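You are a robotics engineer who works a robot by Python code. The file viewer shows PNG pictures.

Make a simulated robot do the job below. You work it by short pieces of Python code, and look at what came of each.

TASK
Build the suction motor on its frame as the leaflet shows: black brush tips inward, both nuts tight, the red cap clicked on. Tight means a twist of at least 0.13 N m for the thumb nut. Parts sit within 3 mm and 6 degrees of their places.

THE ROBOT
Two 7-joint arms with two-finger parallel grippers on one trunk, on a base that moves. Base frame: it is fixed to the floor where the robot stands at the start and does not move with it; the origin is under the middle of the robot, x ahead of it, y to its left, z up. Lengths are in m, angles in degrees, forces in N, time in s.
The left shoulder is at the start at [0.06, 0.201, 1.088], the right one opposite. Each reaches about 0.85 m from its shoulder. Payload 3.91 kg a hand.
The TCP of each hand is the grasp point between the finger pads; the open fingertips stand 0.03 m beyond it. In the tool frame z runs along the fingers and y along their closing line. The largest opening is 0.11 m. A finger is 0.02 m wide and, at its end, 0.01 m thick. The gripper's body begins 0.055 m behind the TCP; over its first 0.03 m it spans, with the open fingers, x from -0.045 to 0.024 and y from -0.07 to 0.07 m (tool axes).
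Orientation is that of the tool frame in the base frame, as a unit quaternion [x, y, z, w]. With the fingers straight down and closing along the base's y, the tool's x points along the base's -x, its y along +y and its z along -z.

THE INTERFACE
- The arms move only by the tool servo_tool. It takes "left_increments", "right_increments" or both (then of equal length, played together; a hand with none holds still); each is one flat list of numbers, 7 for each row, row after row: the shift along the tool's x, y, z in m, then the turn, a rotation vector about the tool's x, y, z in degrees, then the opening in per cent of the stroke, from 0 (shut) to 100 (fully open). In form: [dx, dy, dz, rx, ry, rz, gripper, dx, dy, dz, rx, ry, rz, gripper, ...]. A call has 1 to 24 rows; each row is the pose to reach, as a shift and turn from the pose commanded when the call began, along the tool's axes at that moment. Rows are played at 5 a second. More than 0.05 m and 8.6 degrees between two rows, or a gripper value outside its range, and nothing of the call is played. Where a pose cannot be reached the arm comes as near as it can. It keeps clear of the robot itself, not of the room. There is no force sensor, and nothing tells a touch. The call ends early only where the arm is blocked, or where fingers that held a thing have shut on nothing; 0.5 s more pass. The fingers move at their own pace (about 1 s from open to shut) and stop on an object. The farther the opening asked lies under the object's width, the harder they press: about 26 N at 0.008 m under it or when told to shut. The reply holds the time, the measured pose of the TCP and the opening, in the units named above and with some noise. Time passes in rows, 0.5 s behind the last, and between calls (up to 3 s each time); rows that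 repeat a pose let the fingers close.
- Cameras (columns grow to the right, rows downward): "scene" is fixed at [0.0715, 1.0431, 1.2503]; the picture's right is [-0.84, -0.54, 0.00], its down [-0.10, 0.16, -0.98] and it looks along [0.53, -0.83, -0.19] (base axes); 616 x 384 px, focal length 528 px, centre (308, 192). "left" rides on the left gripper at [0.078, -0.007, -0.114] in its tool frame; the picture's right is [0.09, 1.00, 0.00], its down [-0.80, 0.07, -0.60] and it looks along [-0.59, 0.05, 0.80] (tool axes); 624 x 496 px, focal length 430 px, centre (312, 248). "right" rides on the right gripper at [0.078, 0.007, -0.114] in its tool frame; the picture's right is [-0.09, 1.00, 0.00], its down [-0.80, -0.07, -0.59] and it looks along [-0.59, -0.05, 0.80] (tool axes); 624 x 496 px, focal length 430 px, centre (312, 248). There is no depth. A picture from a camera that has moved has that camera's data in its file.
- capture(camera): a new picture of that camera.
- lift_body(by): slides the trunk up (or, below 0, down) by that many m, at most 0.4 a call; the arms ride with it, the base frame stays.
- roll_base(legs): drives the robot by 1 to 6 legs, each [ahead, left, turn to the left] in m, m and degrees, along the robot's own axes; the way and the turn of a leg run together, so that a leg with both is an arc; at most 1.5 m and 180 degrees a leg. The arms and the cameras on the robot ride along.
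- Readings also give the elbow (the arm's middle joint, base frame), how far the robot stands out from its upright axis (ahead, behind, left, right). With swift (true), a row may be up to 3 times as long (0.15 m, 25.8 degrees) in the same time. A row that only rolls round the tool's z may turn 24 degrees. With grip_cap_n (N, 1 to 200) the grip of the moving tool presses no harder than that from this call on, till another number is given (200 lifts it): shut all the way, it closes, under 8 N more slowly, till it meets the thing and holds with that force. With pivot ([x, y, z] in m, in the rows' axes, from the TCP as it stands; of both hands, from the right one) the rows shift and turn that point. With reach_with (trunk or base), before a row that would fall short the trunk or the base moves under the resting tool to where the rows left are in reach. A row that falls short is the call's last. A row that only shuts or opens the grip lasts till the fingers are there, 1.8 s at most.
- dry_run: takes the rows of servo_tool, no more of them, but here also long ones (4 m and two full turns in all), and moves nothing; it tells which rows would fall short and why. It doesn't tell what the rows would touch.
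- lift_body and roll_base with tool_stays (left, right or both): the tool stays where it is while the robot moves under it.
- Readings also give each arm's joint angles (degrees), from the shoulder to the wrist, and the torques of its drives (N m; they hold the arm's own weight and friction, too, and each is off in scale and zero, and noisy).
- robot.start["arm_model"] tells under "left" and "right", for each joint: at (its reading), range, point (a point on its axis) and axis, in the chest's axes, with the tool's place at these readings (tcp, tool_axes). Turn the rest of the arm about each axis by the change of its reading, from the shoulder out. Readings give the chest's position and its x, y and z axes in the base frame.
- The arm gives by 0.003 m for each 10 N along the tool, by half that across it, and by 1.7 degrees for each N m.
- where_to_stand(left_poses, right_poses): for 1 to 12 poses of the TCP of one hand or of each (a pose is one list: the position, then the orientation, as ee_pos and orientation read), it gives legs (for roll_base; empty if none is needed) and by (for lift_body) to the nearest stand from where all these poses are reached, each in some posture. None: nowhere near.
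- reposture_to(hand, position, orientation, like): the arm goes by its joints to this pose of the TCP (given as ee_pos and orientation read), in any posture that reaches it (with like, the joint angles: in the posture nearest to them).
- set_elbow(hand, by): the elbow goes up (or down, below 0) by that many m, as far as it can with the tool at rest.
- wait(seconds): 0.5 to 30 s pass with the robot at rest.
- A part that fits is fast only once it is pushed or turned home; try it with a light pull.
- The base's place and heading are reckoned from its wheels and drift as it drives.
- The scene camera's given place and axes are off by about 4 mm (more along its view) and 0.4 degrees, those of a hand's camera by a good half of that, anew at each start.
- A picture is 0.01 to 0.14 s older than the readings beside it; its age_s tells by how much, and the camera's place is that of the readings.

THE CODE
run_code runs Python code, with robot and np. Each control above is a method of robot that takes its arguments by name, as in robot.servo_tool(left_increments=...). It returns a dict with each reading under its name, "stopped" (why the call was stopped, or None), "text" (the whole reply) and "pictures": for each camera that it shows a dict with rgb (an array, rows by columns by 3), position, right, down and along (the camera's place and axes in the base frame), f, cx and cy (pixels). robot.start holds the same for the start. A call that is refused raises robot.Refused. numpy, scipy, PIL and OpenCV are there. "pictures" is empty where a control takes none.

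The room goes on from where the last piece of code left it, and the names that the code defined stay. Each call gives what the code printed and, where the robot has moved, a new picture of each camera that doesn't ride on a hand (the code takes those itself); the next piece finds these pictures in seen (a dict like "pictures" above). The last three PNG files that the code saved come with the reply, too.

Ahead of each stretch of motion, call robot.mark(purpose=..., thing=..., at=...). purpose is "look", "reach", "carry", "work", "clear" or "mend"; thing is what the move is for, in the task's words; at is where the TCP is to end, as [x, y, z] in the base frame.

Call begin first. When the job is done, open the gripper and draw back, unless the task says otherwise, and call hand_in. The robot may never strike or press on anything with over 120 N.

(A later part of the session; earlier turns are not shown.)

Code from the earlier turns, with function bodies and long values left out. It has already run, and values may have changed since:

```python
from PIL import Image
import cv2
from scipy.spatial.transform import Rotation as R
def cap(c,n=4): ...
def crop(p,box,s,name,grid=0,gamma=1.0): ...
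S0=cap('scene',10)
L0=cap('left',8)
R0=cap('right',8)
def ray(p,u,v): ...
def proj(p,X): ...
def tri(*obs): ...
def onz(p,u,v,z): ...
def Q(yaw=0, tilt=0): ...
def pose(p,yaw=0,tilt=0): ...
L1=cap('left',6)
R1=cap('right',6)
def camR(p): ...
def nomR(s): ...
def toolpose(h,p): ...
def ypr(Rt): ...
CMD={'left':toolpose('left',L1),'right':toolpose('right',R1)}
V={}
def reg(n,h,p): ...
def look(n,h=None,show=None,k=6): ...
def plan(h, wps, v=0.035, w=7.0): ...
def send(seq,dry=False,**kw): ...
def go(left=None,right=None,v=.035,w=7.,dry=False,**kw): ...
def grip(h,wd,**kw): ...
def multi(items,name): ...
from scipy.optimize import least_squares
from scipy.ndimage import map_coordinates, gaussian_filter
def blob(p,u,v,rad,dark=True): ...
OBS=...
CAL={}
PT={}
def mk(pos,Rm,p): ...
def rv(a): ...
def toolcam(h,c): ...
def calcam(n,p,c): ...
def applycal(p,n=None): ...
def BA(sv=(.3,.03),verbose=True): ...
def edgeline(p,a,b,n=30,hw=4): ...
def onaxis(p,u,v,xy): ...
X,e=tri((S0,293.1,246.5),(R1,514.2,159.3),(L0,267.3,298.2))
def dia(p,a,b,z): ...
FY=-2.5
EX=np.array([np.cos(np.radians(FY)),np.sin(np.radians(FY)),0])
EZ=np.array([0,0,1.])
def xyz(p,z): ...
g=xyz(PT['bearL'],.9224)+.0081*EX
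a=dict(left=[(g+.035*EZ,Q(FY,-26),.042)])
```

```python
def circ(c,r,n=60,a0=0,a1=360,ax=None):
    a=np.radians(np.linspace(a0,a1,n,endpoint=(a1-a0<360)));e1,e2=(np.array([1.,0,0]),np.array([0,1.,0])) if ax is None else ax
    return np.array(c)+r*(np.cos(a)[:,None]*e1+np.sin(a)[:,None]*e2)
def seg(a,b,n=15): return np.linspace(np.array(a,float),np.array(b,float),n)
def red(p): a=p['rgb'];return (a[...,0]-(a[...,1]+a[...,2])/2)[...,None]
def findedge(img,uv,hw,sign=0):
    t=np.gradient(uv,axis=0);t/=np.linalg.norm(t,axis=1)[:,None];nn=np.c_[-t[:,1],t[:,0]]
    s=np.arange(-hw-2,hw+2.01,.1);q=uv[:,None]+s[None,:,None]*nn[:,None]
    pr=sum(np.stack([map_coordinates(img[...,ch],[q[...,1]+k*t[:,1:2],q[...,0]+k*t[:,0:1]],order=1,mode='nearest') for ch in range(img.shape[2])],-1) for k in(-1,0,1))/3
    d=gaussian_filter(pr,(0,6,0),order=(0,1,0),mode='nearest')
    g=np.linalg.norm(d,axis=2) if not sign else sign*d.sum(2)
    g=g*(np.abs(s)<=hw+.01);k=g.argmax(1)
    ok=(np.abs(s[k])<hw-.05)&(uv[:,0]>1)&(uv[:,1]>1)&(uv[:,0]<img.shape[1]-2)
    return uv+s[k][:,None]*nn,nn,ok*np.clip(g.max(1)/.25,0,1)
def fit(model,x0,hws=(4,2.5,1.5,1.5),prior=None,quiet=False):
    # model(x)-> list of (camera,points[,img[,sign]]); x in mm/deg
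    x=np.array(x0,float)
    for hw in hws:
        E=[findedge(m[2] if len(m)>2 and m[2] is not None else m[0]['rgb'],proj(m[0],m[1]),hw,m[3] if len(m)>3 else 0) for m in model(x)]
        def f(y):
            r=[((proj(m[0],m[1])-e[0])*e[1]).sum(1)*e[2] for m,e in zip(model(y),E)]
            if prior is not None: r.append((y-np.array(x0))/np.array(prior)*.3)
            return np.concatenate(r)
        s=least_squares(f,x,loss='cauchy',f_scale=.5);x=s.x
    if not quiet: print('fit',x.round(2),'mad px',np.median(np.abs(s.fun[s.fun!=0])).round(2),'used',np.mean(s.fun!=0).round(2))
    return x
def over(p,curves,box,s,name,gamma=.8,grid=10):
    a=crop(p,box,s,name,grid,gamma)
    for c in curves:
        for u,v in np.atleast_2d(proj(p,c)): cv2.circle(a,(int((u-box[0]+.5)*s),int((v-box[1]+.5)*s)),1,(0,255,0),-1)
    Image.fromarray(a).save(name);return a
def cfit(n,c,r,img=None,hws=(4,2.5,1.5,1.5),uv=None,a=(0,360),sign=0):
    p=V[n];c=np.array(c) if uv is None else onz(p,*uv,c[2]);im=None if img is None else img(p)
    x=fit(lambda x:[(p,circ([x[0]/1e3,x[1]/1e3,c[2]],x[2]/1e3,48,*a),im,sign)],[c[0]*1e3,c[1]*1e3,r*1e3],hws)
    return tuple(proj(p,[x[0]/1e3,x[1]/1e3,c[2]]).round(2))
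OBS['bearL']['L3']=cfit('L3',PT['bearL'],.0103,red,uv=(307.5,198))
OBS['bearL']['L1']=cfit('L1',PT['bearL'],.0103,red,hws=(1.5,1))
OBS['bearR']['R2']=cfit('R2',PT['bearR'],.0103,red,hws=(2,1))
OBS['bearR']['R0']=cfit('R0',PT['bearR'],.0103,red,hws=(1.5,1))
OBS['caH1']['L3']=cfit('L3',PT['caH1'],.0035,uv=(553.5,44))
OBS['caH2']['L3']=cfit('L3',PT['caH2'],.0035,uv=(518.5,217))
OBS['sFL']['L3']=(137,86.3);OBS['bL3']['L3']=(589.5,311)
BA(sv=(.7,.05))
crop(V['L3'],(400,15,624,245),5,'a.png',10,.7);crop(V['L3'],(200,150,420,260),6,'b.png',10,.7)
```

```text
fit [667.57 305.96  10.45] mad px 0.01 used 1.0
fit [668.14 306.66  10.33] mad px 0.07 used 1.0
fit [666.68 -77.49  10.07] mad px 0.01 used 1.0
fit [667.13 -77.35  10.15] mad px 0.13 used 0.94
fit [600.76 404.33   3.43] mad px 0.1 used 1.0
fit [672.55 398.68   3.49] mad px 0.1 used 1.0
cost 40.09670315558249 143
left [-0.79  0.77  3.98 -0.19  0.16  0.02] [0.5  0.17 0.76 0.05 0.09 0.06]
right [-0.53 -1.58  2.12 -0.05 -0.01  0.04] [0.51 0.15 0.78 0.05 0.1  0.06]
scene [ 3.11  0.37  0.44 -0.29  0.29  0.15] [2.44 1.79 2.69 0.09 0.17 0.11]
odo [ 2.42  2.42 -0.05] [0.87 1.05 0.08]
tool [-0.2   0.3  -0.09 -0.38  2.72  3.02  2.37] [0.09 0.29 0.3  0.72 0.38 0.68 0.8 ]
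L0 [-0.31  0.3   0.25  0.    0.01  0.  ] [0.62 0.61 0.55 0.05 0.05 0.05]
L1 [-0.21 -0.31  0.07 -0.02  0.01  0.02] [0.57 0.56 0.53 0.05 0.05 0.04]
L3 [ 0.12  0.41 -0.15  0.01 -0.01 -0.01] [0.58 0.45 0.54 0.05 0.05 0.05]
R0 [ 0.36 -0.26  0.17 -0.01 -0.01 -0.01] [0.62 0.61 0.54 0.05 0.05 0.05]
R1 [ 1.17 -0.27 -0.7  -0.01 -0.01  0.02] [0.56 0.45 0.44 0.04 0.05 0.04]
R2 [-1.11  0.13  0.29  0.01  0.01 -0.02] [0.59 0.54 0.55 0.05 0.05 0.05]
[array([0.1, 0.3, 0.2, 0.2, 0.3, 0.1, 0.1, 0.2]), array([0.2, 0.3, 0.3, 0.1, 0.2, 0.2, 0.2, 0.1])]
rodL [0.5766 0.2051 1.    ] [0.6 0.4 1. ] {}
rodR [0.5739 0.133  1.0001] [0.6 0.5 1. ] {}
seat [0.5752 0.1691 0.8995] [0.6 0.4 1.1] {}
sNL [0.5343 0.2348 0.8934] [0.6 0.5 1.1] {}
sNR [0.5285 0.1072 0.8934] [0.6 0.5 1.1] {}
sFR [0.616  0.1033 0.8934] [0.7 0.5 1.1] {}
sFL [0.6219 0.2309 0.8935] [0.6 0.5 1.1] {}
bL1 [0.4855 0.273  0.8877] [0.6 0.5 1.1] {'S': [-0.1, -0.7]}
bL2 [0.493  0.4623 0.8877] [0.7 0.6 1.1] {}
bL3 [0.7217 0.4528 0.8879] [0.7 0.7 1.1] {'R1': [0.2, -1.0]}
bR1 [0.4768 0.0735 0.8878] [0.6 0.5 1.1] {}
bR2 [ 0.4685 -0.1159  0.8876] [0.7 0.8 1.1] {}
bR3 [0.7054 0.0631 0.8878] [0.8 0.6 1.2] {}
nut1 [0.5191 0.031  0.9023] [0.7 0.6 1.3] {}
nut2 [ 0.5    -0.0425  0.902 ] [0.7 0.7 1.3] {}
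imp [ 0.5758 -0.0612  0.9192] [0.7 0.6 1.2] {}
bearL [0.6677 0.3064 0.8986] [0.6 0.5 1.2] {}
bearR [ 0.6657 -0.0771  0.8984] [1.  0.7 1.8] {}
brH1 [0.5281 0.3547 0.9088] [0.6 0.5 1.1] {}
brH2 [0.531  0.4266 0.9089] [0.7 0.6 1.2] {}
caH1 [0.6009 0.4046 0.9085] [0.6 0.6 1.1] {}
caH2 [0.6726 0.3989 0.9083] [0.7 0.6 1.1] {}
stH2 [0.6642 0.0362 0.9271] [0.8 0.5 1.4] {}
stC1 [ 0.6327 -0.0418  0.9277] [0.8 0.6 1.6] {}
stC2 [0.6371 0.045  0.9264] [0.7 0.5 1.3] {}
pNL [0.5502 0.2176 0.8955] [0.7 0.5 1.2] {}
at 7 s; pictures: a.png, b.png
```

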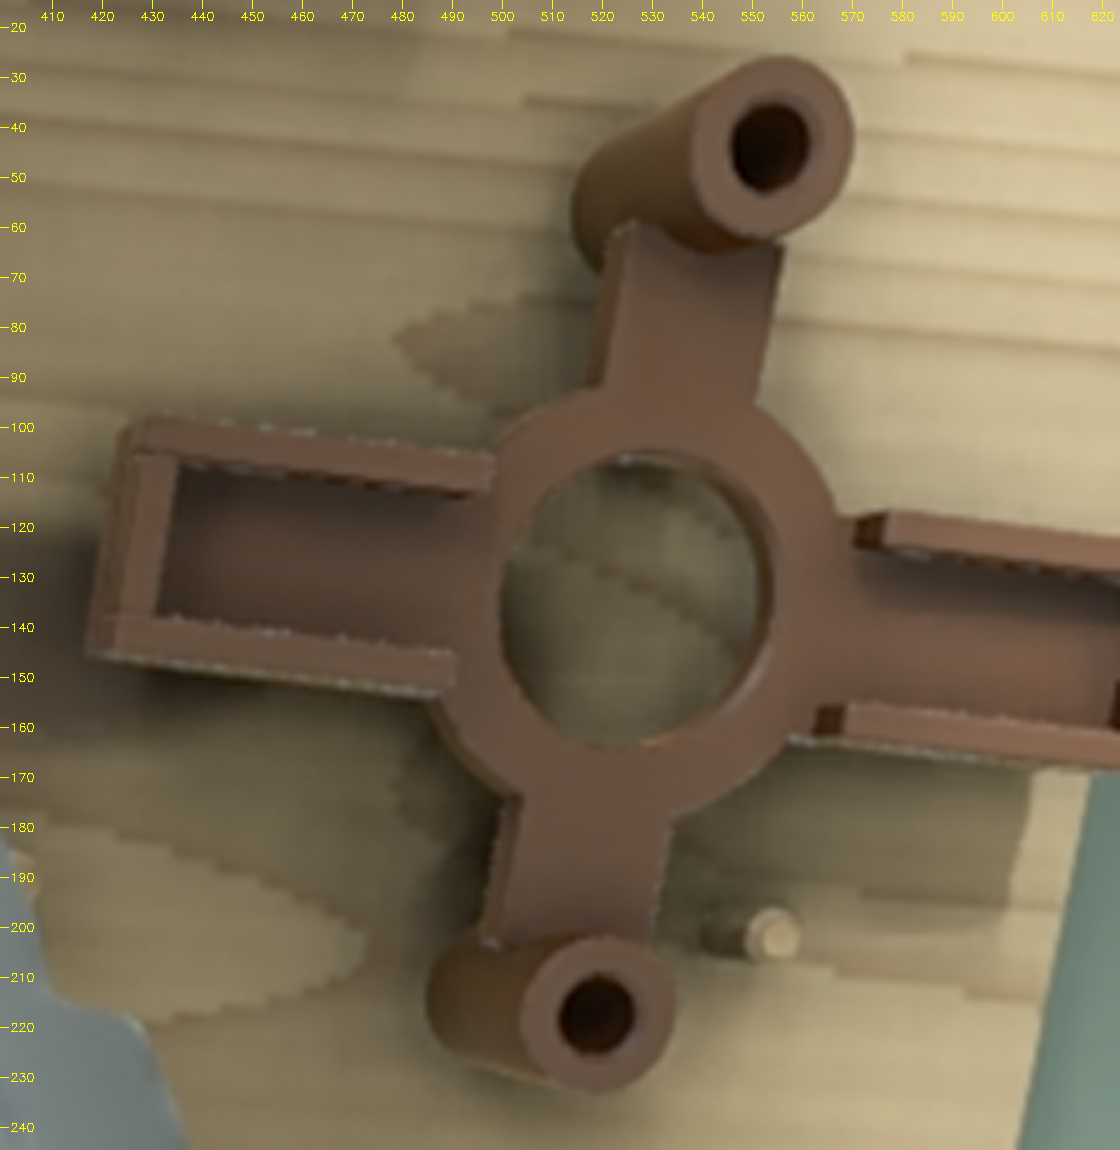

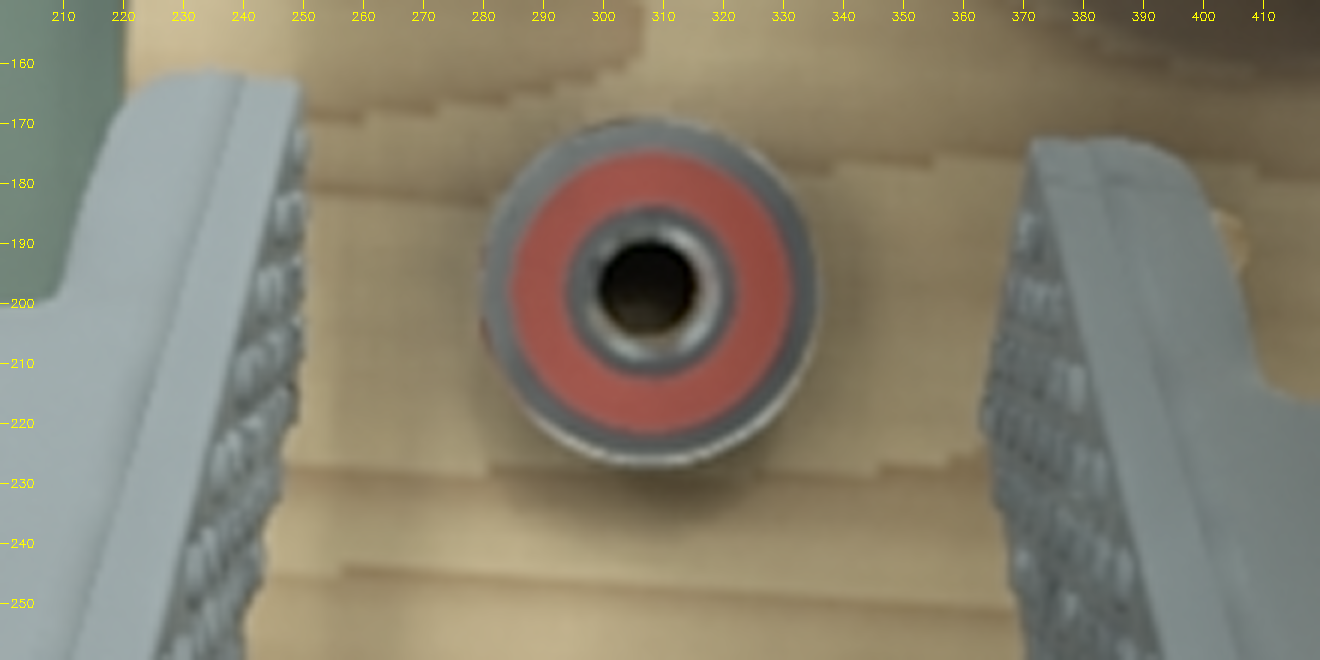

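```python
def tpose(n):
    tp,Rt=V[n]['tp']
    if n in CAL: tp=tp+CAL[n][:3]*1e-3;Rt=R.from_matrix(rv(CAL[n][3:]))*Rt
    return tp,Rt
def sync(n):
    h=V[n]['hand'];t=tpose(n);print('sync',((t[0]-CMD[h][0])*1e3).round(2),(t[1]*CMD[h][1].inv()).as_rotvec(degrees=True).round(2));CMD[h]=t
sync('L3')
g=xyz(PT['bearL'],.9225)+.0081*EX
r=go(left=[(g,Q(FY,-26),.036)],v=.015)
r=grip('left',0,grip_cap_n=14)
look('L4',show='a.png')
```

```text
sync [ 0.   -2.26  2.19] [ 0.1   0.03 -0.05]
t 8.5 left [0.6742, 0.3084, 0.9209] w 0.0355 q [0.5, 64.9, 13.6, 53.6, -26.9, 93.2, 16.7] tau [-6.65, -19.03, 2.77, -4.55, 0.16, 0.41, -0.05]
t 9.6 left [0.6751, 0.3079, 0.9218] w 0.0252 q [0.3, 64.9, 13.5, 53.4, -26.9, 93.3, 16.8] tau [-6.21, -19.12, 2.92, -4.87, 0.21, 0.55, -0.08]
L4 tool [0.6753 0.3079 0.922 ] [-2.83 25.92  1.07] cmd [0.6758 0.306  0.9225] [-2.78 25.97  1.22] rd (array([0.6751, 0.3079, 0.9218]), array([ 0.022,  0.974,  0.003, -0.224]), 0.0252)
at 10 s; pictures: scene, a.png
```

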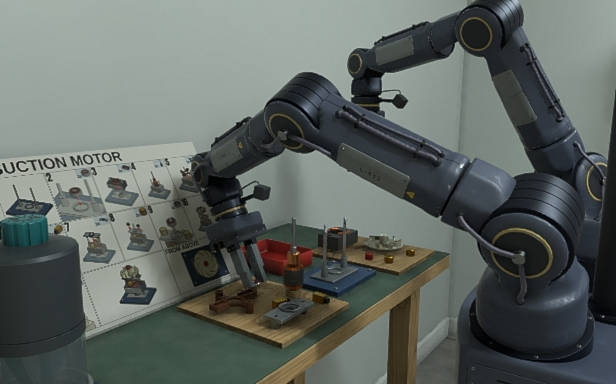

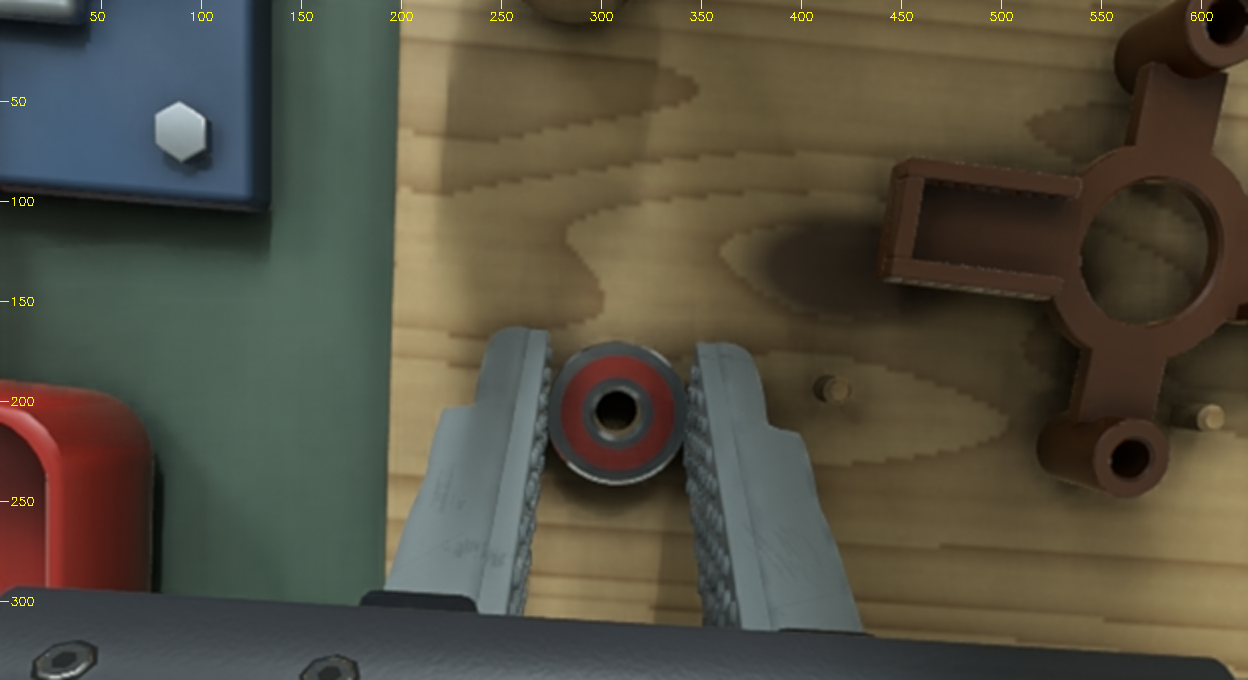

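```python
def screw(n,k,hws=(5,3,2,2)): 
    OBS[k][n]=cfit(n,PT[k],.0047,lambda p:p['rgb'][...,:1],hws=hws)
screw('L4','sFL');screw('L3','sFL');print(OBS['sFL'])
OBS['caH2']['L4']=cfit('L4',PT['caH2'],.0035,uv=(564,228))
BA(sv=(.7,.05),verbose=False);print(CAL['L3'],CAL['L4'],tpose('L3')[0],tpose('L4')[0])
def bearfit(n,c):
    p=V[n];im=red(p)
    return fit(lambda x:[(p,circ(x[:3]/1e3,.01045),im),(p,circ(x[:3]/1e3,.0064),im)],np.array(c)*1e3,(3,2,1.5))/1e3
print(bearfit('L3',PT['bearL']))
b=bearfit('L4',onz(V['L4'],308,206,.8985))
def intool(n,X): t=tpose(n);return t[1].inv().apply(np.array(X)-t[0])
print(b,intool('L4',b))
look('L4b');print(np.abs(V['L4b']['rgb']-V['L4']['rgb']).mean())
```

```text
fit [620.91 230.99   4.41] mad px 0.35 used 1.0
fit [621.81 230.91   4.43] mad px 0.3 used 1.0
{'L0': (222.5, 271.7), 'R1': (408.5, 162.1), 'L1': (91.1, 185.6), 'L3': (np.float64(137.13), np.float64(86.11)), 'L4': (np.float64(89.82), np.float64(65.15))}
fit [671.76 398.52   3.47] mad px 0.1 used 1.0
cost 40.77758834217764 147
left [-0.78  0.76  3.77 -0.19  0.19  0.02] [0.51 0.17 0.77 0.05 0.09 0.06]
right [-0.52 -1.57  1.91 -0.05  0.03  0.04] [0.52 0.15 0.78 0.05 0.09 0.06]
bL1 [0.4852 0.273  0.8878] [0.6 0.5 1.1] {'S': [-0.1, -0.7]}
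bL3 [0.7214 0.4527 0.888 ] [0.6 0.6 1.1] {'R1': [0.2, -0.9]}
[-0.2005  0.3397 -0.2592  0.0044 -0.0039 -0.0173] [ 0.5526  0.0878  0.2333  0.0018 -0.0019  0.0116] [0.6758 0.3045 0.9595] [0.6759 0.308  0.9223]
fit [667.27 306.22 899.1 ] mad px 0.1 used 1.0
[0.6673 0.3062 0.8991]
fit [667.81 308.4  898.78] mad px 0.2 used 1.0
[0.6678 0.3084 0.8988] [-0.003   0.0001  0.0247]
L4b tool [0.6753 0.3079 0.922 ] [-2.83 25.92  1.07] cmd [0.6758 0.306  0.9225] [-2.78 25.97  1.22] rd (array([0.6751, 0.3079, 0.9218]), array([ 0.022,  0.974,  0.003, -0.224]), 0.0252)
2.193980260890543
at 10 s; pictures: none, as the robot has not moved
```

```python
def go(left=None,right=None,v=.035,w=7.,dry=False,sm=.45,**kw):
    pl={h:plan(h,x,v,w) for h,x in(('left',left),('right',right)) if x}
    need=max(c for f,c in pl.values())
    if need<=1.01: sp=np.array([1.])
    elif need<=2.2: sp=np.array([.8,1,.4])
    else:
        sp=np.r_[.45,np.ones(max(1,int(np.ceil(need-1.6)))),.7,.35,.1]
    s=np.cumsum(sp)/sp.sum();seq={}
    for h,(f,c) in pl.items():
        out=[]
        for x in s:
            p,Rr,g=f(x);hw=min(2*sm/c,x,1-x)
            if hw>0: p=np.mean([f(x+k*hw)[0] for k in np.linspace(-1,1,9)],0)
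            out.append((p,Rr,g))
        seq[h]=out
    return send(seq,dry,**kw)
sync('L4');HB=intool('L4',b);QB=Q(FY,-26)
fin=xyz(PT['seat'],.906)-QB.apply(HB);print(fin)
robot.mark(purpose='carry',thing='first bearing',at=list(fin))
r=go(left=[([.674,.302,.965],QB),(xyz(fin+.055*EX,.965),QB),(fin+.011*EZ,QB,None,.018)],v=.03)
look('L5',show='a.png')
```

```text
sync [ 0.12  1.98 -0.22] [-0.17 -0.05 -0.04]
[0.5829 0.1686 0.9295]
t 12.9 left [0.581, 0.1693, 0.94] w 0.0252 q [-11.7, 60.0, 17.4, 72.6, -21.5, 83.4, 36.6] tau [-5.34, -17.1, 3.29, -4.49, 0.28, 0.34, -0.1]
L5 tool [0.5838 0.1685 0.9399] [-2.83 26.14  1.49] cmd [0.5829 0.1686 0.9405] [-2.78 25.97  1.22] rd (array([0.581 , 0.1693, 0.94  ]), array([ 0.02 ,  0.974,  0.007, -0.227]), 0.0252)
at 13 s; pictures: scene, a.png
```

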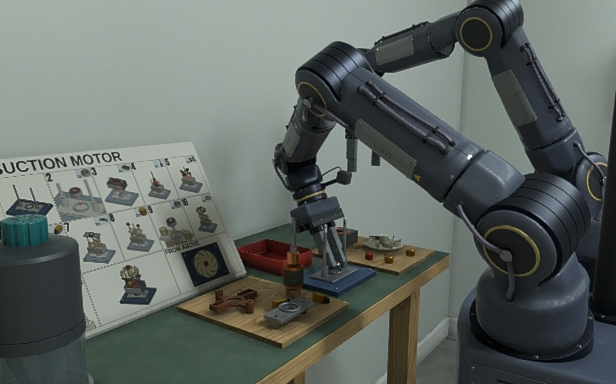

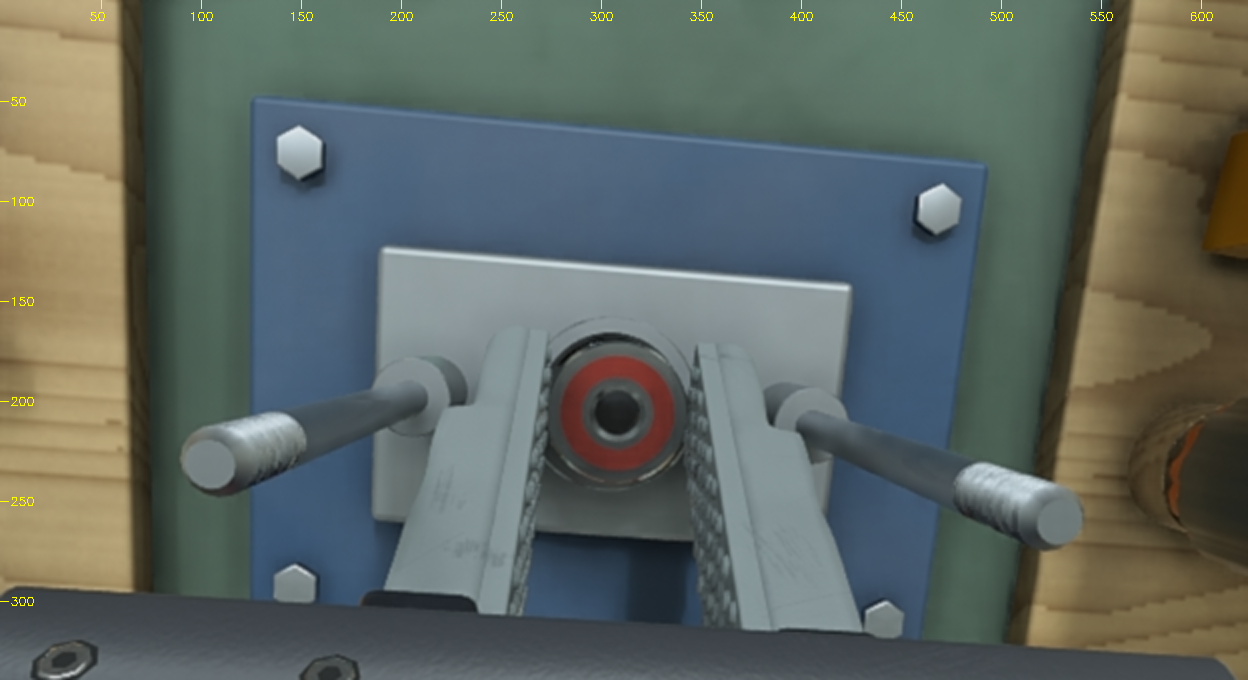

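```python
for k in('sNL','sNR'): screw('L5',k);screw('R1',k,(2,1.5))
OBS['rodR']['L5']=cfit('L5',PT['rodR'],.002,uv=(104.5,231),hws=(3,2,1.5))
OBS['rodL']['L5']=cfit('L5',PT['rodL'],.002,uv=(529,258.5),hws=(3,2,1.5))
BA(sv=(.5,.05),verbose=False);print(CAL['L5'],PT['seat'],PT['rodL'],PT['rodR'],PT['sNL'],PT['sNR'])
p=V['L5'];b=bearfit('L5',onz(p,308,206,.9165));print(b,intool('L5',b))
c=PT['seat']
over(p,[circ(xyz(c,.8995),.017),circ(xyz(PT['rodL'],.917),.0065),circ(xyz(PT['rodR'],.917),.0065),circ(xyz(PT['rodL'],.896),.0065),circ(xyz(PT['rodR'],.896),.0065)],(175,110,435,280),5,'a.png')
multi([(p,(80,190,170,260),7,10,.8),(p,(460,215,550,285),7,10,.8)],'b.png')
```

```text
fit [534.05 234.19   4.45] mad px 0.3 used 1.0
fit [533.66 234.78   4.53] mad px 0.2 used 1.0
fit [528.5  106.41   4.41] mad px 0.32 used 1.0
fit [528.07 107.15   4.6 ] mad px 0.1 used 1.0
fit [574.06 131.67   2.06] mad px 0.09 used 0.92
fit [577.29 205.19   2.05] mad px 0.15 used 0.85
cost 50.23929243490134 155
left [-0.79  0.8   3.96 -0.17  0.16  0.02] [0.48 0.15 0.7  0.04 0.07 0.05]
right [-0.54 -1.57  2.11 -0.04 -0.    0.04] [0.49 0.15 0.71 0.04 0.09 0.05]
bL1 [0.4854 0.2727 0.888 ] [0.5 0.4 0.9] {'S': [-0.1, -0.7]}
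bL3 [0.7215 0.4525 0.8881] [0.5 0.5 1. ] {'R1': [0.2, -1.0]}
[-0.3568  0.5397 -0.6491 -0.0011 -0.0163  0.0006] [0.5749 0.1689 0.8999] [0.5766 0.205  1.0005] [0.5735 0.1328 1.0006] [0.534  0.2344 0.8937] [0.5283 0.1072 0.8935]
fit [575.33 169.62 915.55] mad px 0.2 used 1.0
[0.5753 0.1696 0.9156] [-0.0031  0.0001  0.0249]
at 13 s; pictures: a.png, b.png
```

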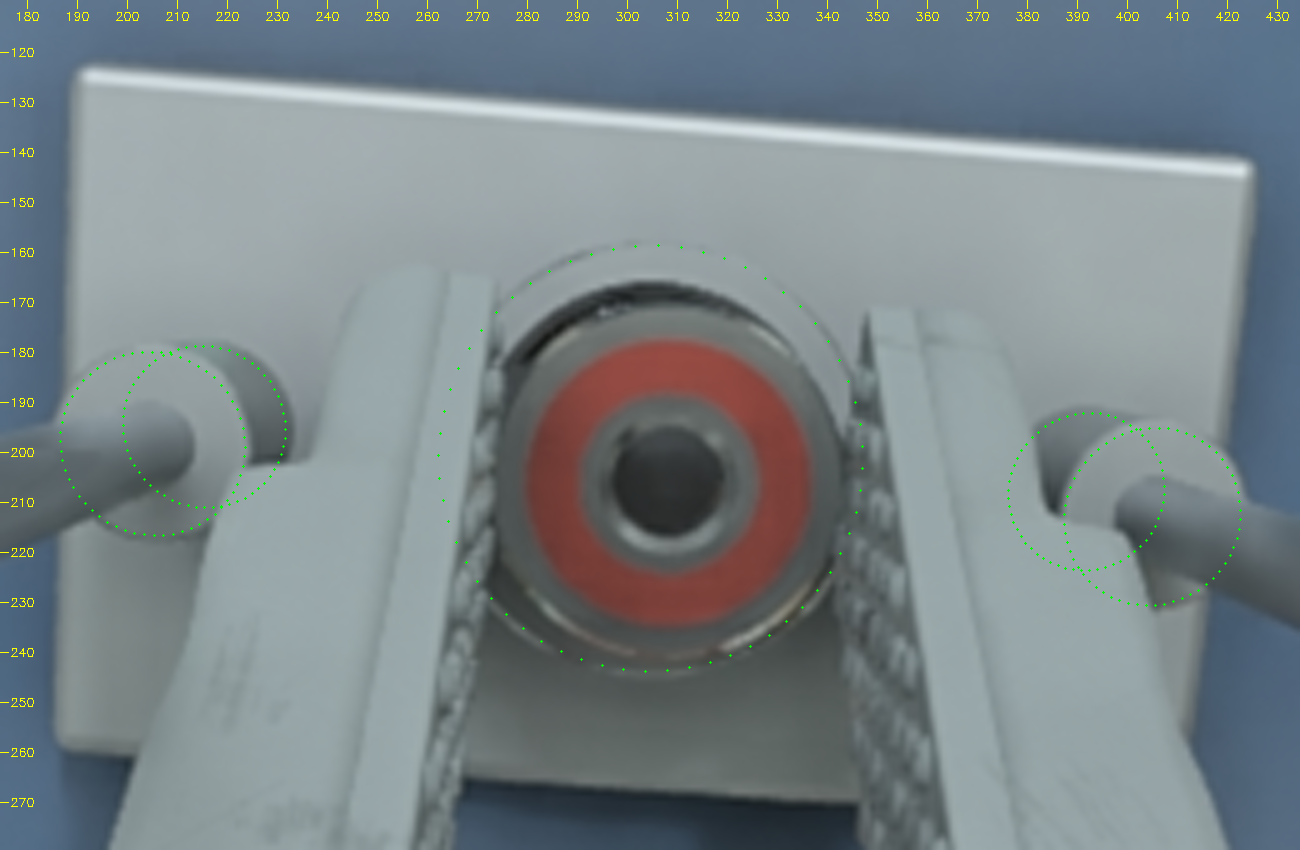

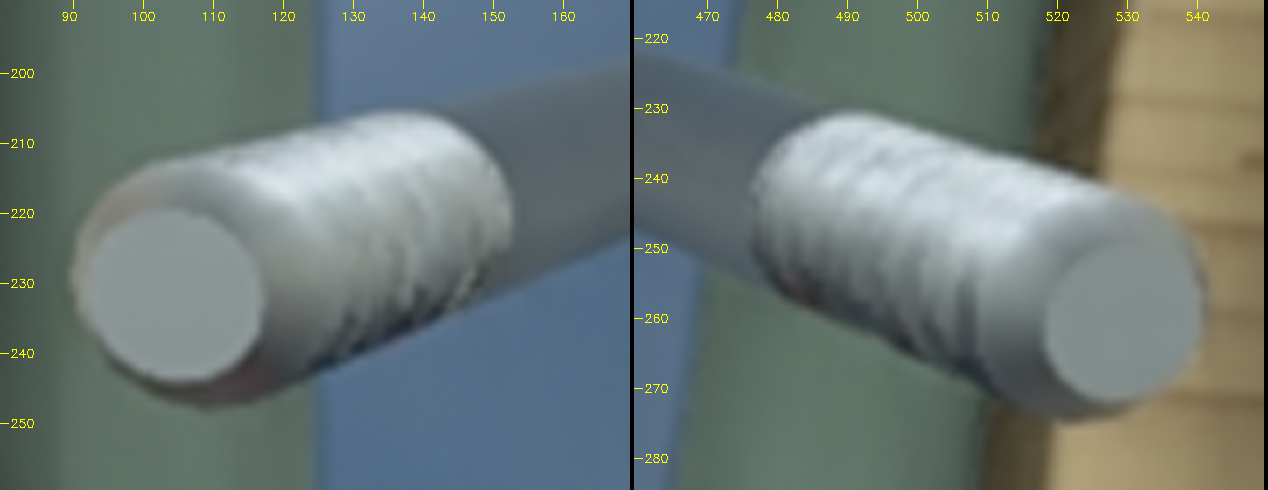

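```python
def rel(h,d,rot=None,g=None,v=.005,**kw):
    Rr=CMD[h][1] if rot is None else R.from_rotvec(rot,degrees=True)*CMD[h][1]
    return go(**{h:[(CMD[h][0]+np.array(d),Rr,g)]},v=v,**kw)
rel('left',[-.0004,-.0006,-.008])
p=look('L6')
for k in('sNL','sNR'): screw('L6',k)
for k in('rodL','rodR'): OBS[k]['L6']=cfit('L6',PT[k],.00205,hws=(4,3,2,1.5))
BA(sv=(.5,.05),verbose=False);print(CAL['L6'],PT['seat'])
b=bearfit('L6',onz(p,308,206,.908));print(b,intool('L6',b))
over(p,[circ(xyz(PT['seat'],.8995),.017),circ(PT['rodL'],.002),circ(PT['rodR'],.002)],(50,40,580,320),2.5,'a.png')
```

```text
t 13.7 left [0.5821, 0.1673, 0.9332] w 0.0251 q [-11.7, 60.9, 17.2, 72.3, -21.6, 82.9, 36.5] tau [-5.19, -13.71, 2.83, -3.61, 0.14, -0.5, -0.05]
L6 tool [0.5826 0.1674 0.9328] [-2.75 26.23  1.32] cmd [0.5825 0.168  0.9325] [-2.78 25.97  1.22] rd (array([0.5821, 0.1673, 0.9332]), array([ 0.022,  0.974,  0.006, -0.227]), 0.0251)
fit [532.4  233.4    4.41] mad px 0.32 used 1.0
fit [527.06 106.56   4.37] mad px 0.35 used 1.0
fit [576.51 205.29   1.98] mad px 0.36 used 0.54
fit [572.71 133.1    2.11] mad px 0.26 used 0.54
cost 90.08037239461689 163
left [-0.65  0.72  3.75 -0.2   0.14  0.01] [0.5  0.15 0.72 0.05 0.07 0.05]
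right [-0.4  -1.52  1.87 -0.03 -0.    0.05] [0.51 0.15 0.73 0.04 0.09 0.05]
rodL [0.5766 0.205  1.0009] [0.4 0.3 0.9] {'L6': [-0.1, -2.4]}
sNL [0.5336 0.2342 0.8939] [0.4 0.3 0.9] {'L6': [1.4, 1.4]}
bL1 [0.4853 0.2726 0.8882] [0.5 0.4 1. ] {'S': [-0.1, -0.7]}
bL3 [0.7214 0.4525 0.8884] [0.5 0.5 1. ] {'R1': [0.2, -0.9]}
[ 0.6538  0.0813 -0.0187  0.1888 -0.13    0.0204] [0.5748 0.1689 0.9002]
fit [575.14 168.07 909.3 ] mad px 0.2 used 1.0
[0.5751 0.1681 0.9093] [-0.003   0.0001  0.0246]
at 14 s; pictures: scene, a.png
```

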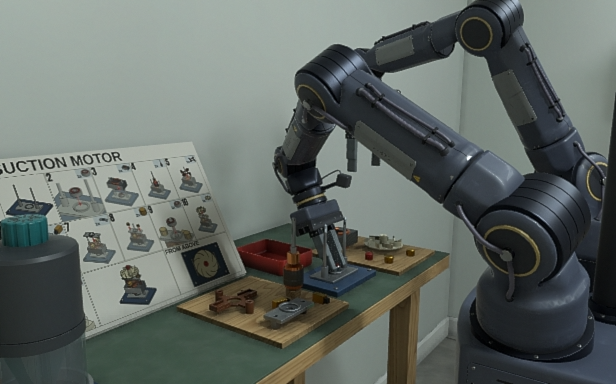

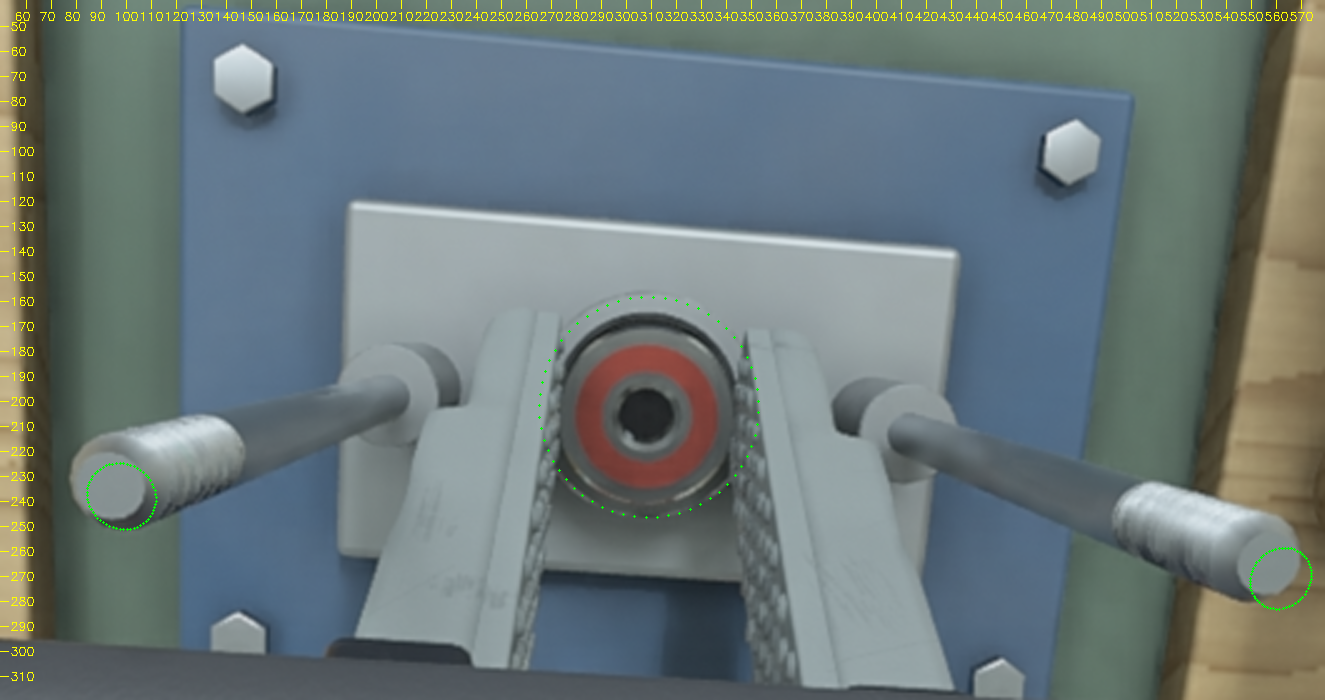

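```python
OBS['rodR']['L6']=cfit('L6',PT['rodR'],.002,uv=(95.5,233.5),hws=(2,1.5,1.5))
OBS['rodL']['L6']=cfit('L6',PT['rodL'],.002,uv=(557,265),hws=(2,1.5,1.5))
BA(sv=(.7,.05),verbose=False);print(CAL['L5'],CAL['L6'],PT['seat'],tpose('L5')[0],tpose('L6')[0])
b=bearfit('L6',onz(p,308,206,.908));print(b,intool('L6',b))
over(p,[circ(xyz(PT['seat'],.8995),.017)],(240,140,380,270),8,'a.png')
S6=cap('scene',6);crop(S6,(300,225,365,290),14,'b.png',5,.6)
```

```text
fit [572.61 132.27   2.02] mad px 0.11 used 0.85
fit [575.62 204.11   2.02] mad px 0.11 used 0.9
cost 49.3542843332193 163
left [-0.76  0.78  3.79 -0.18  0.17  0.03] [0.5  0.15 0.74 0.05 0.08 0.05]
right [-0.52 -1.56  1.92 -0.04  0.03  0.04] [0.51 0.15 0.76 0.05 0.09 0.06]
bL1 [0.4851 0.2726 0.888 ] [0.5 0.5 1. ] {'S': [-0.1, -0.7]}
bL3 [0.7213 0.4524 0.8881] [0.6 0.6 1. ] {'R1': [0.2, -0.9]}
[-0.6633  0.4925 -0.827  -0.0192 -0.0047  0.0234] [ 1.0681  0.5384  0.1435  0.0305 -0.0152 -0.0358] [0.5746 0.1688 0.9   ] [0.5832 0.169  0.9391] [0.5837 0.1679 0.9329]
fit [575.51 168.47 909.34] mad px 0.2 used 1.0
[0.5755 0.1685 0.9093] [-0.0031  0.0001  0.0248]
at 14 s; pictures: a.png, b.png
```

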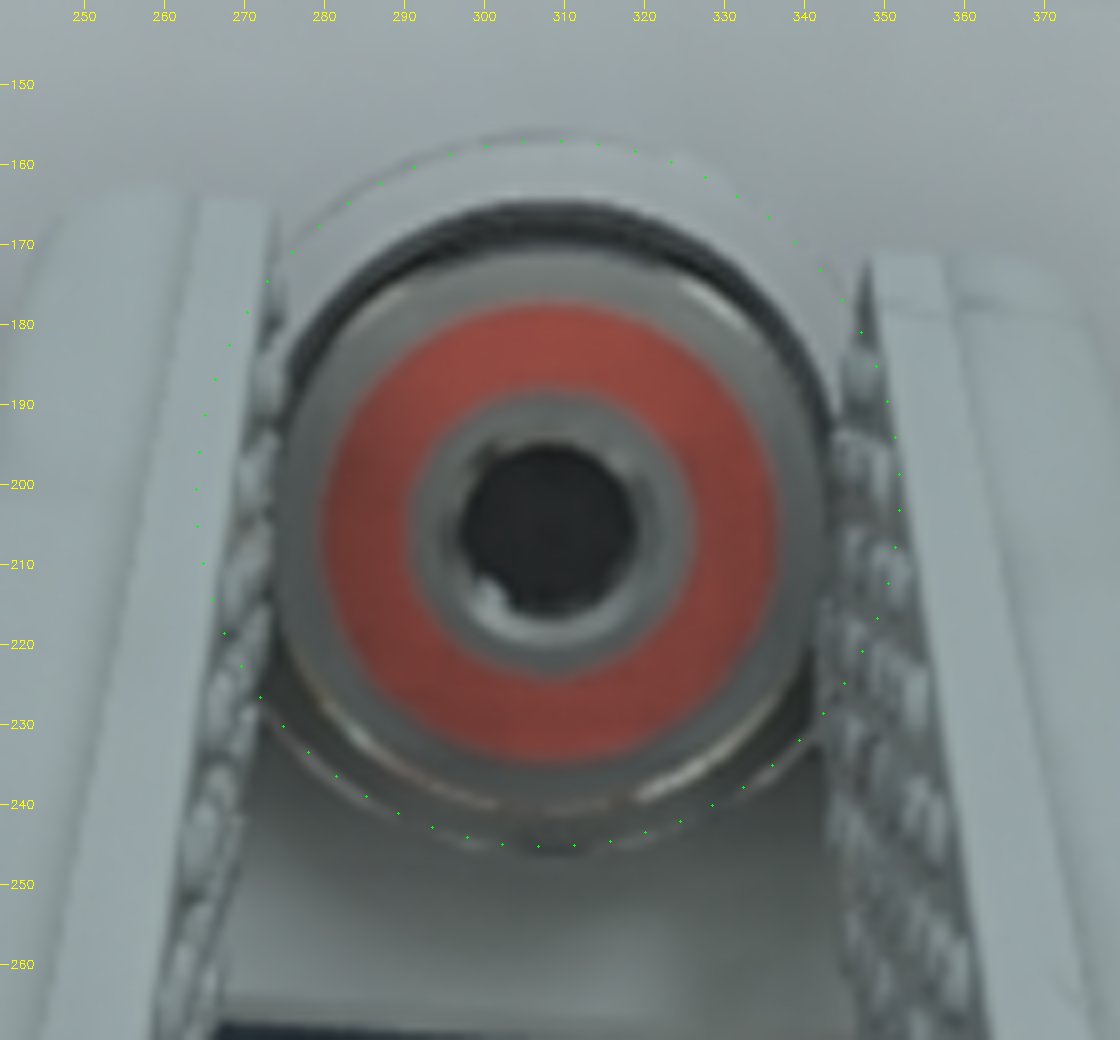

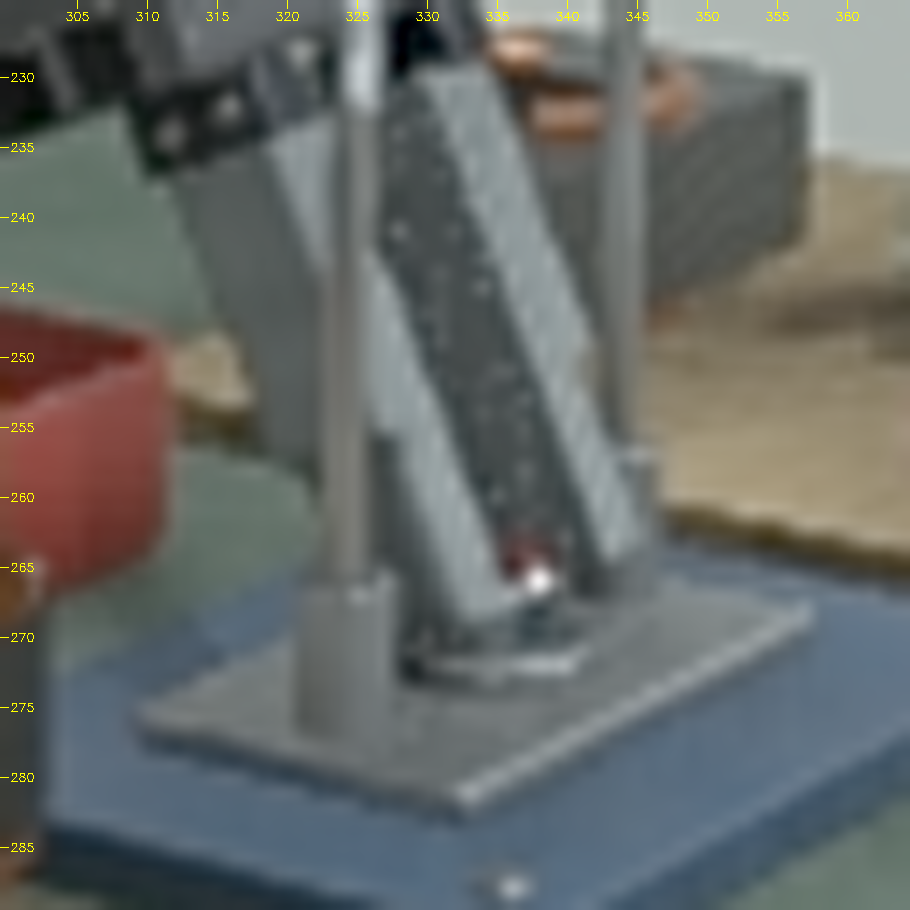

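```python
rel('left',[-.0004,.0001,.0015])
def pnp(n,obs,sv=(1,.06),quiet=False):
    # obs: list of (X,uv); refine this view's pose only
    p=V[n];X=np.array([o[0] for o in obs]);uv=np.array([o[1] for o in obs])
    def f(x):
        c=dict(CAL);c[n]=x;return np.r_[((proj(calcam(n,p,c),X)-uv)/.3).ravel(),x[:3]/sv[0],x[3:]/sv[1]]
    s=least_squares(f,np.zeros(6),loss='soft_l1');CAL[n]=s.x;applycal(p,n)
    if not quiet: print('pnp',n,s.x.round(2),(s.fun[:-6]*.3).round(1),tpose(n)[0])
def locate(n,ks):
    for k in ks:
        if k[0]=='s': screw(n,k,(6,4,3,2,2))
    pnp(n,[(PT[k],OBS[k][n]) for k in ks if k[0]=='s'],quiet=True)
    for k in ks:
        if k[0]=='r': OBS[k][n]=cfit(n,PT[k],.00203,hws=(2.5,2,1.5,1.5))
    pnp(n,[(PT[k],OBS[k][n]) for k in ks])
p=look('L7');locate('L7',['sNL','sNR','rodL','rodR'])
b=bearfit('L7',onz(p,308,206,.908));print(b-PT['seat'],intool('L7',b))
over(p,[circ(xyz(PT['seat'],.8995),.017),circ(PT['rodL'],.002),circ(PT['rodR'],.002)],(50,40,580,320),2.5,'a.png',grid=50)
```

```text
t 14.3 left [0.582, 0.1673, 0.9332] w 0.0251 q [-11.7, 60.7, 17.2, 72.6, -21.6, 82.7, 36.6] tau [-5.81, -15.49, 2.98, -2.55, 0.31, 0.0, 0.01]
L7 tool [0.5835 0.1662 0.9332] [-2.78 26.09  1.37] cmd [0.5821 0.1681 0.934 ] [-2.78 25.97  1.22] rd (array([0.582 , 0.1673, 0.9332]), array([ 0.02 ,  0.974,  0.006, -0.225]), 0.0251)
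fit [533.48 232.61   4.43] mad px 0.33 used 1.0
fit [527.89 105.35   4.39] mad px 0.32 used 1.0
fit [576.5  204.94   2.04] mad px 0.1 used 0.83
fit [573.34 132.57   2.03] mad px 0.1 used 0.9
pnp L7 [ 0.02  1.79 -0.31 -0.02 -0.03  0.04] [ 0.1  0.1 -0.2  0.1  0.  -0.1  0.   0. ] [0.5836 0.168  0.9329]
fit [575.47 168.5  909.32] mad px 0.2 used 1.0
[ 0.0008 -0.0003  0.0093] [-0.0031  0.0001  0.0248]
at 14 s; pictures: scene, a.png
```

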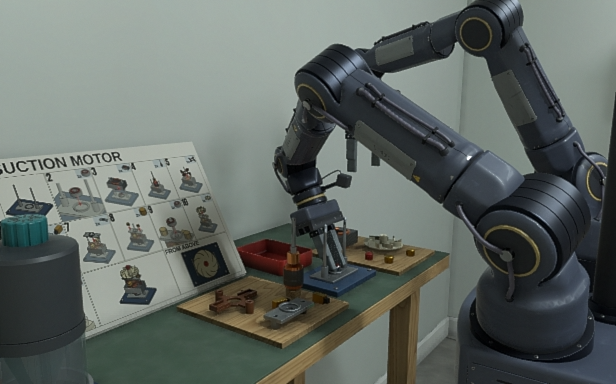

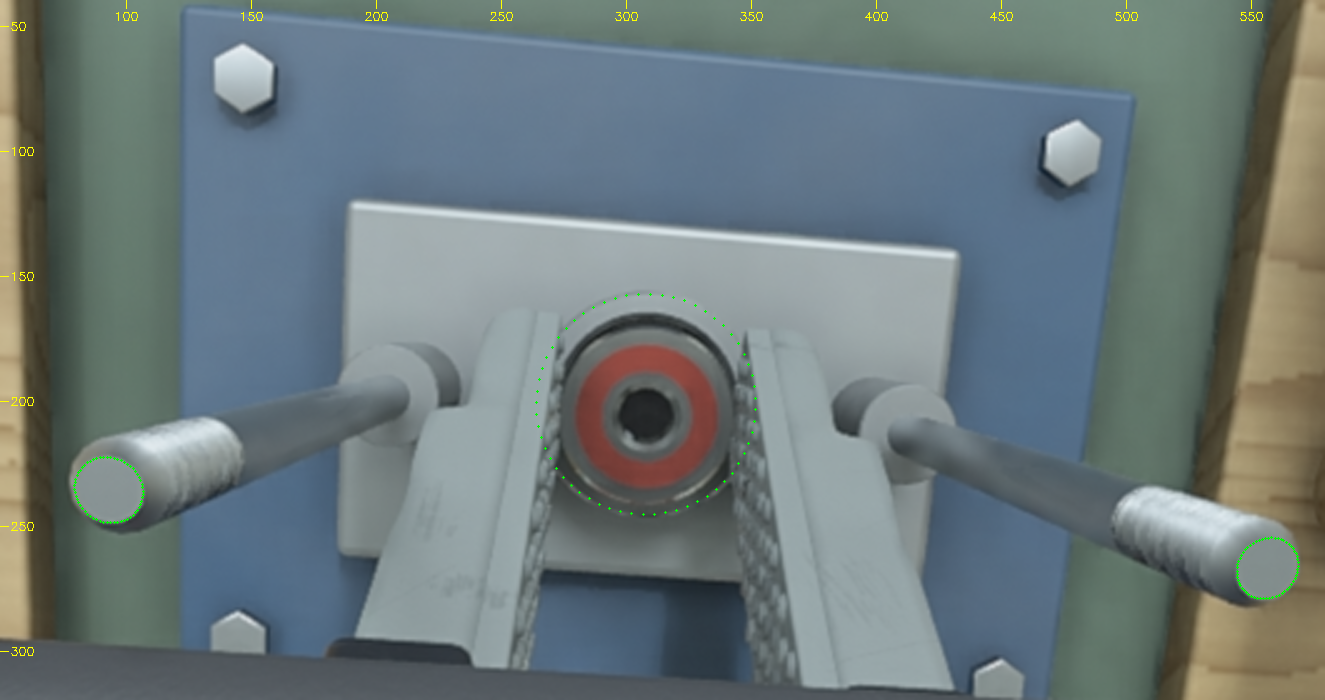

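```python
grip('left',.031)
p=look('L8');locate('L8',['sNL','sNR','rodL','rodR'])
b=bearfit('L8',xyz(PT['seat'],.907));print(b-PT['seat'],b)
over(p,[circ(xyz(PT['seat'],.8995),.017),circ(b,.01045)],(220,130,400,280),6,'a.png',grid=50)
```

```text
t 15.1 left [0.5817, 0.1676, 0.9329] w 0.0328 q [-11.7, 60.6, 17.2, 72.8, -21.6, 82.5, 36.7] tau [-5.95, -15.05, 3.47, -3.02, 0.46, 0.14, -0.05]
L8 tool [0.5832 0.1665 0.9329] [-2.7  26.03  1.34] cmd [0.5821 0.1681 0.934 ] [-2.78 25.97  1.22] rd (array([0.5817, 0.1676, 0.9329]), array([ 0.02 ,  0.974,  0.005, -0.225]), 0.0328)
fit [533.43 232.68   4.43] mad px 0.31 used 1.0
fit [527.81 105.36   4.39] mad px 0.38 used 1.0
fit [576.52 204.93   2.02] mad px 0.1 used 0.9
fit [573.37 132.6    2.03] mad px 0.1 used 0.92
pnp L8 [ 0.06  1.74 -0.33 -0.02 -0.04  0.04] [ 0.1  0.1 -0.2  0.1  0.  -0.1  0.   0. ] [0.5832 0.1683 0.9326]
fit [574.4  169.17 905.78] mad px 0.21 used 1.0
[-0.0002  0.0004  0.0058] [0.5744 0.1692 0.9058]
at 15 s; pictures: scene, a.png
```

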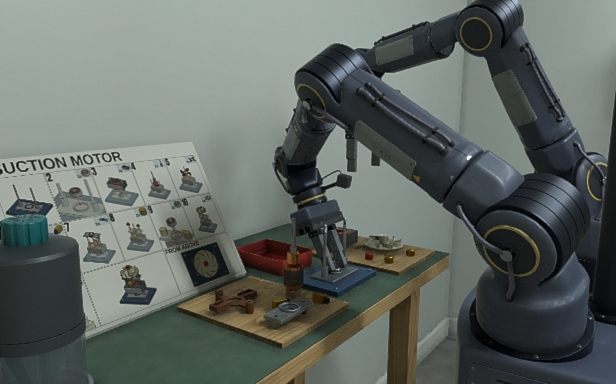

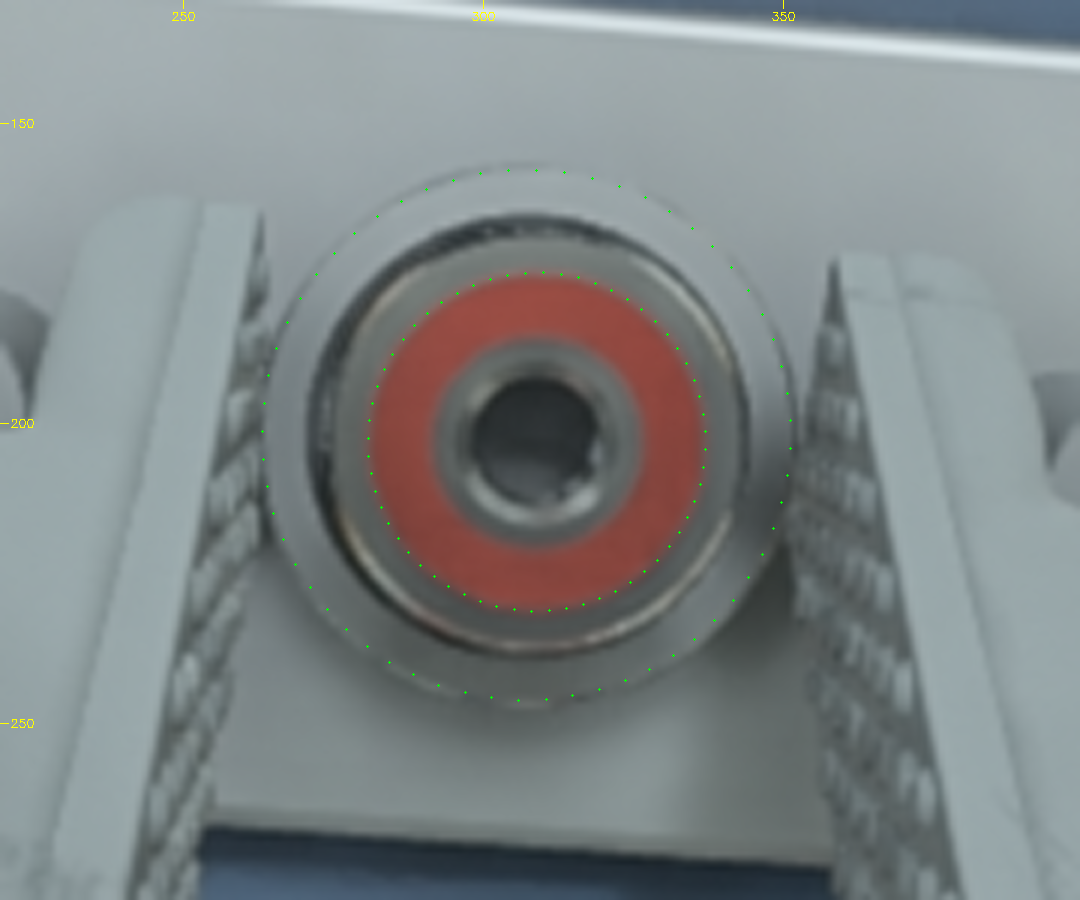

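```python
BEAR1=b.copy()
robot.mark(purpose='clear',thing='first bearing',at=[.612,.167,.995])
ST=(onz(V['R2'],324.7,135.8,.927)+onz(V['R2'],426.7,131.4,.927))/2;print(ST)
a=dict(left=[([.612,.167,.995],QB),([.625,.21,1.09],Q(FY,-12)),([.56,.37,1.115],Q(FY,0))],right=[(xyz(ST,.978),Q(FY),.106)])
go(**a,dry=True)
robot.mark(purpose='reach',thing='stator',at=list(xyz(ST,.939)))
go(**a);look('L9',show='a.png');look('R3',show='b.png')
```

```text
[0.6622 0.0002 0.927 ]
right hand would fall short: row 10, 11, 12, 13 (row 10: joint 1 at its end (1 is at the shoulder); short by 0.014 m and 1.0 degrees; another posture of the arm reaches the last pose; with reach_with the robot looks for a place from which the rows are in reach)
STOPPED time: 15.9
left_ee_pos: [0.5976, 0.1672, 0.967]
left_orientation: [0.02, 0.974, 0.006, -0.227]
left_width: 0.0308
left_joint angles: [-12.8, 59.7, 17.4, 67.1, -20.6, 88.8, 35.4]
left_joint torques: [-5.85, -17.37, 3.18, -4.68, 0.2, 0.47, -0.08]
left_elbow: [0.4669, 0.3528, 1.2691]
right_ee_pos: [0.6231, -0.0377, 1.0939]
right_orientation: [0.001, 1.0, -0.001, -0.001]
right_width: 0.1102
right_joint angles: [126.6, -48.7, 102.7, 83.1, 28.4, 77.7, -20.0]
right_joint torques: [-4.11, 9.77, -2.53, -5.52, 0.1, -0.07, -0.04]
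right_elbow: [0.3334, 0.0675, 1.369]
left joints allow a turn about the tool's z of: [230.0, -180.0]
right joints allow a turn about the tool's z of: [210.0, -150.0]
trunk travel left (down, up): [-0.532, 0.058]
robot x, y, heading: [0.1192, 0.1515, -0.2]
stands out: [0.629, 0.287, 0.287, 0.298]
chest position: [0.1266, 0.1541, 1.088]
chest axes: [[1.0, -0.0015, -0.0024], [0.0015, 1.0, 0.0001], [0.0024, -0.0001, 1.0]]
stopped in row 2 (left hand): the held thing left the tool; the commanded pose is now the measured one
L9 tool [0.5993 0.1672 0.967 ] [-2.69 26.17  1.23] cmd [0.56  0.37  1.115] [-2.5  0.  -0. ] rd (array([0.5976, 0.1672, 0.967 ]), array([ 0.02 ,  0.974,  0.006, -0.227]), 0.0308)
R3 tool [ 0.6254 -0.0375  1.0938] [-0.04  0.17 -0.11] cmd [0.6622 0.0002 0.978 ] [-2.5  0.  -0. ] rd (array([ 0.6231, -0.0377,  1.0939]), array([ 0.001,  1.   , -0.001, -0.001]), 0.1102)
at 16 s; pictures: scene, a.png, b.png
```

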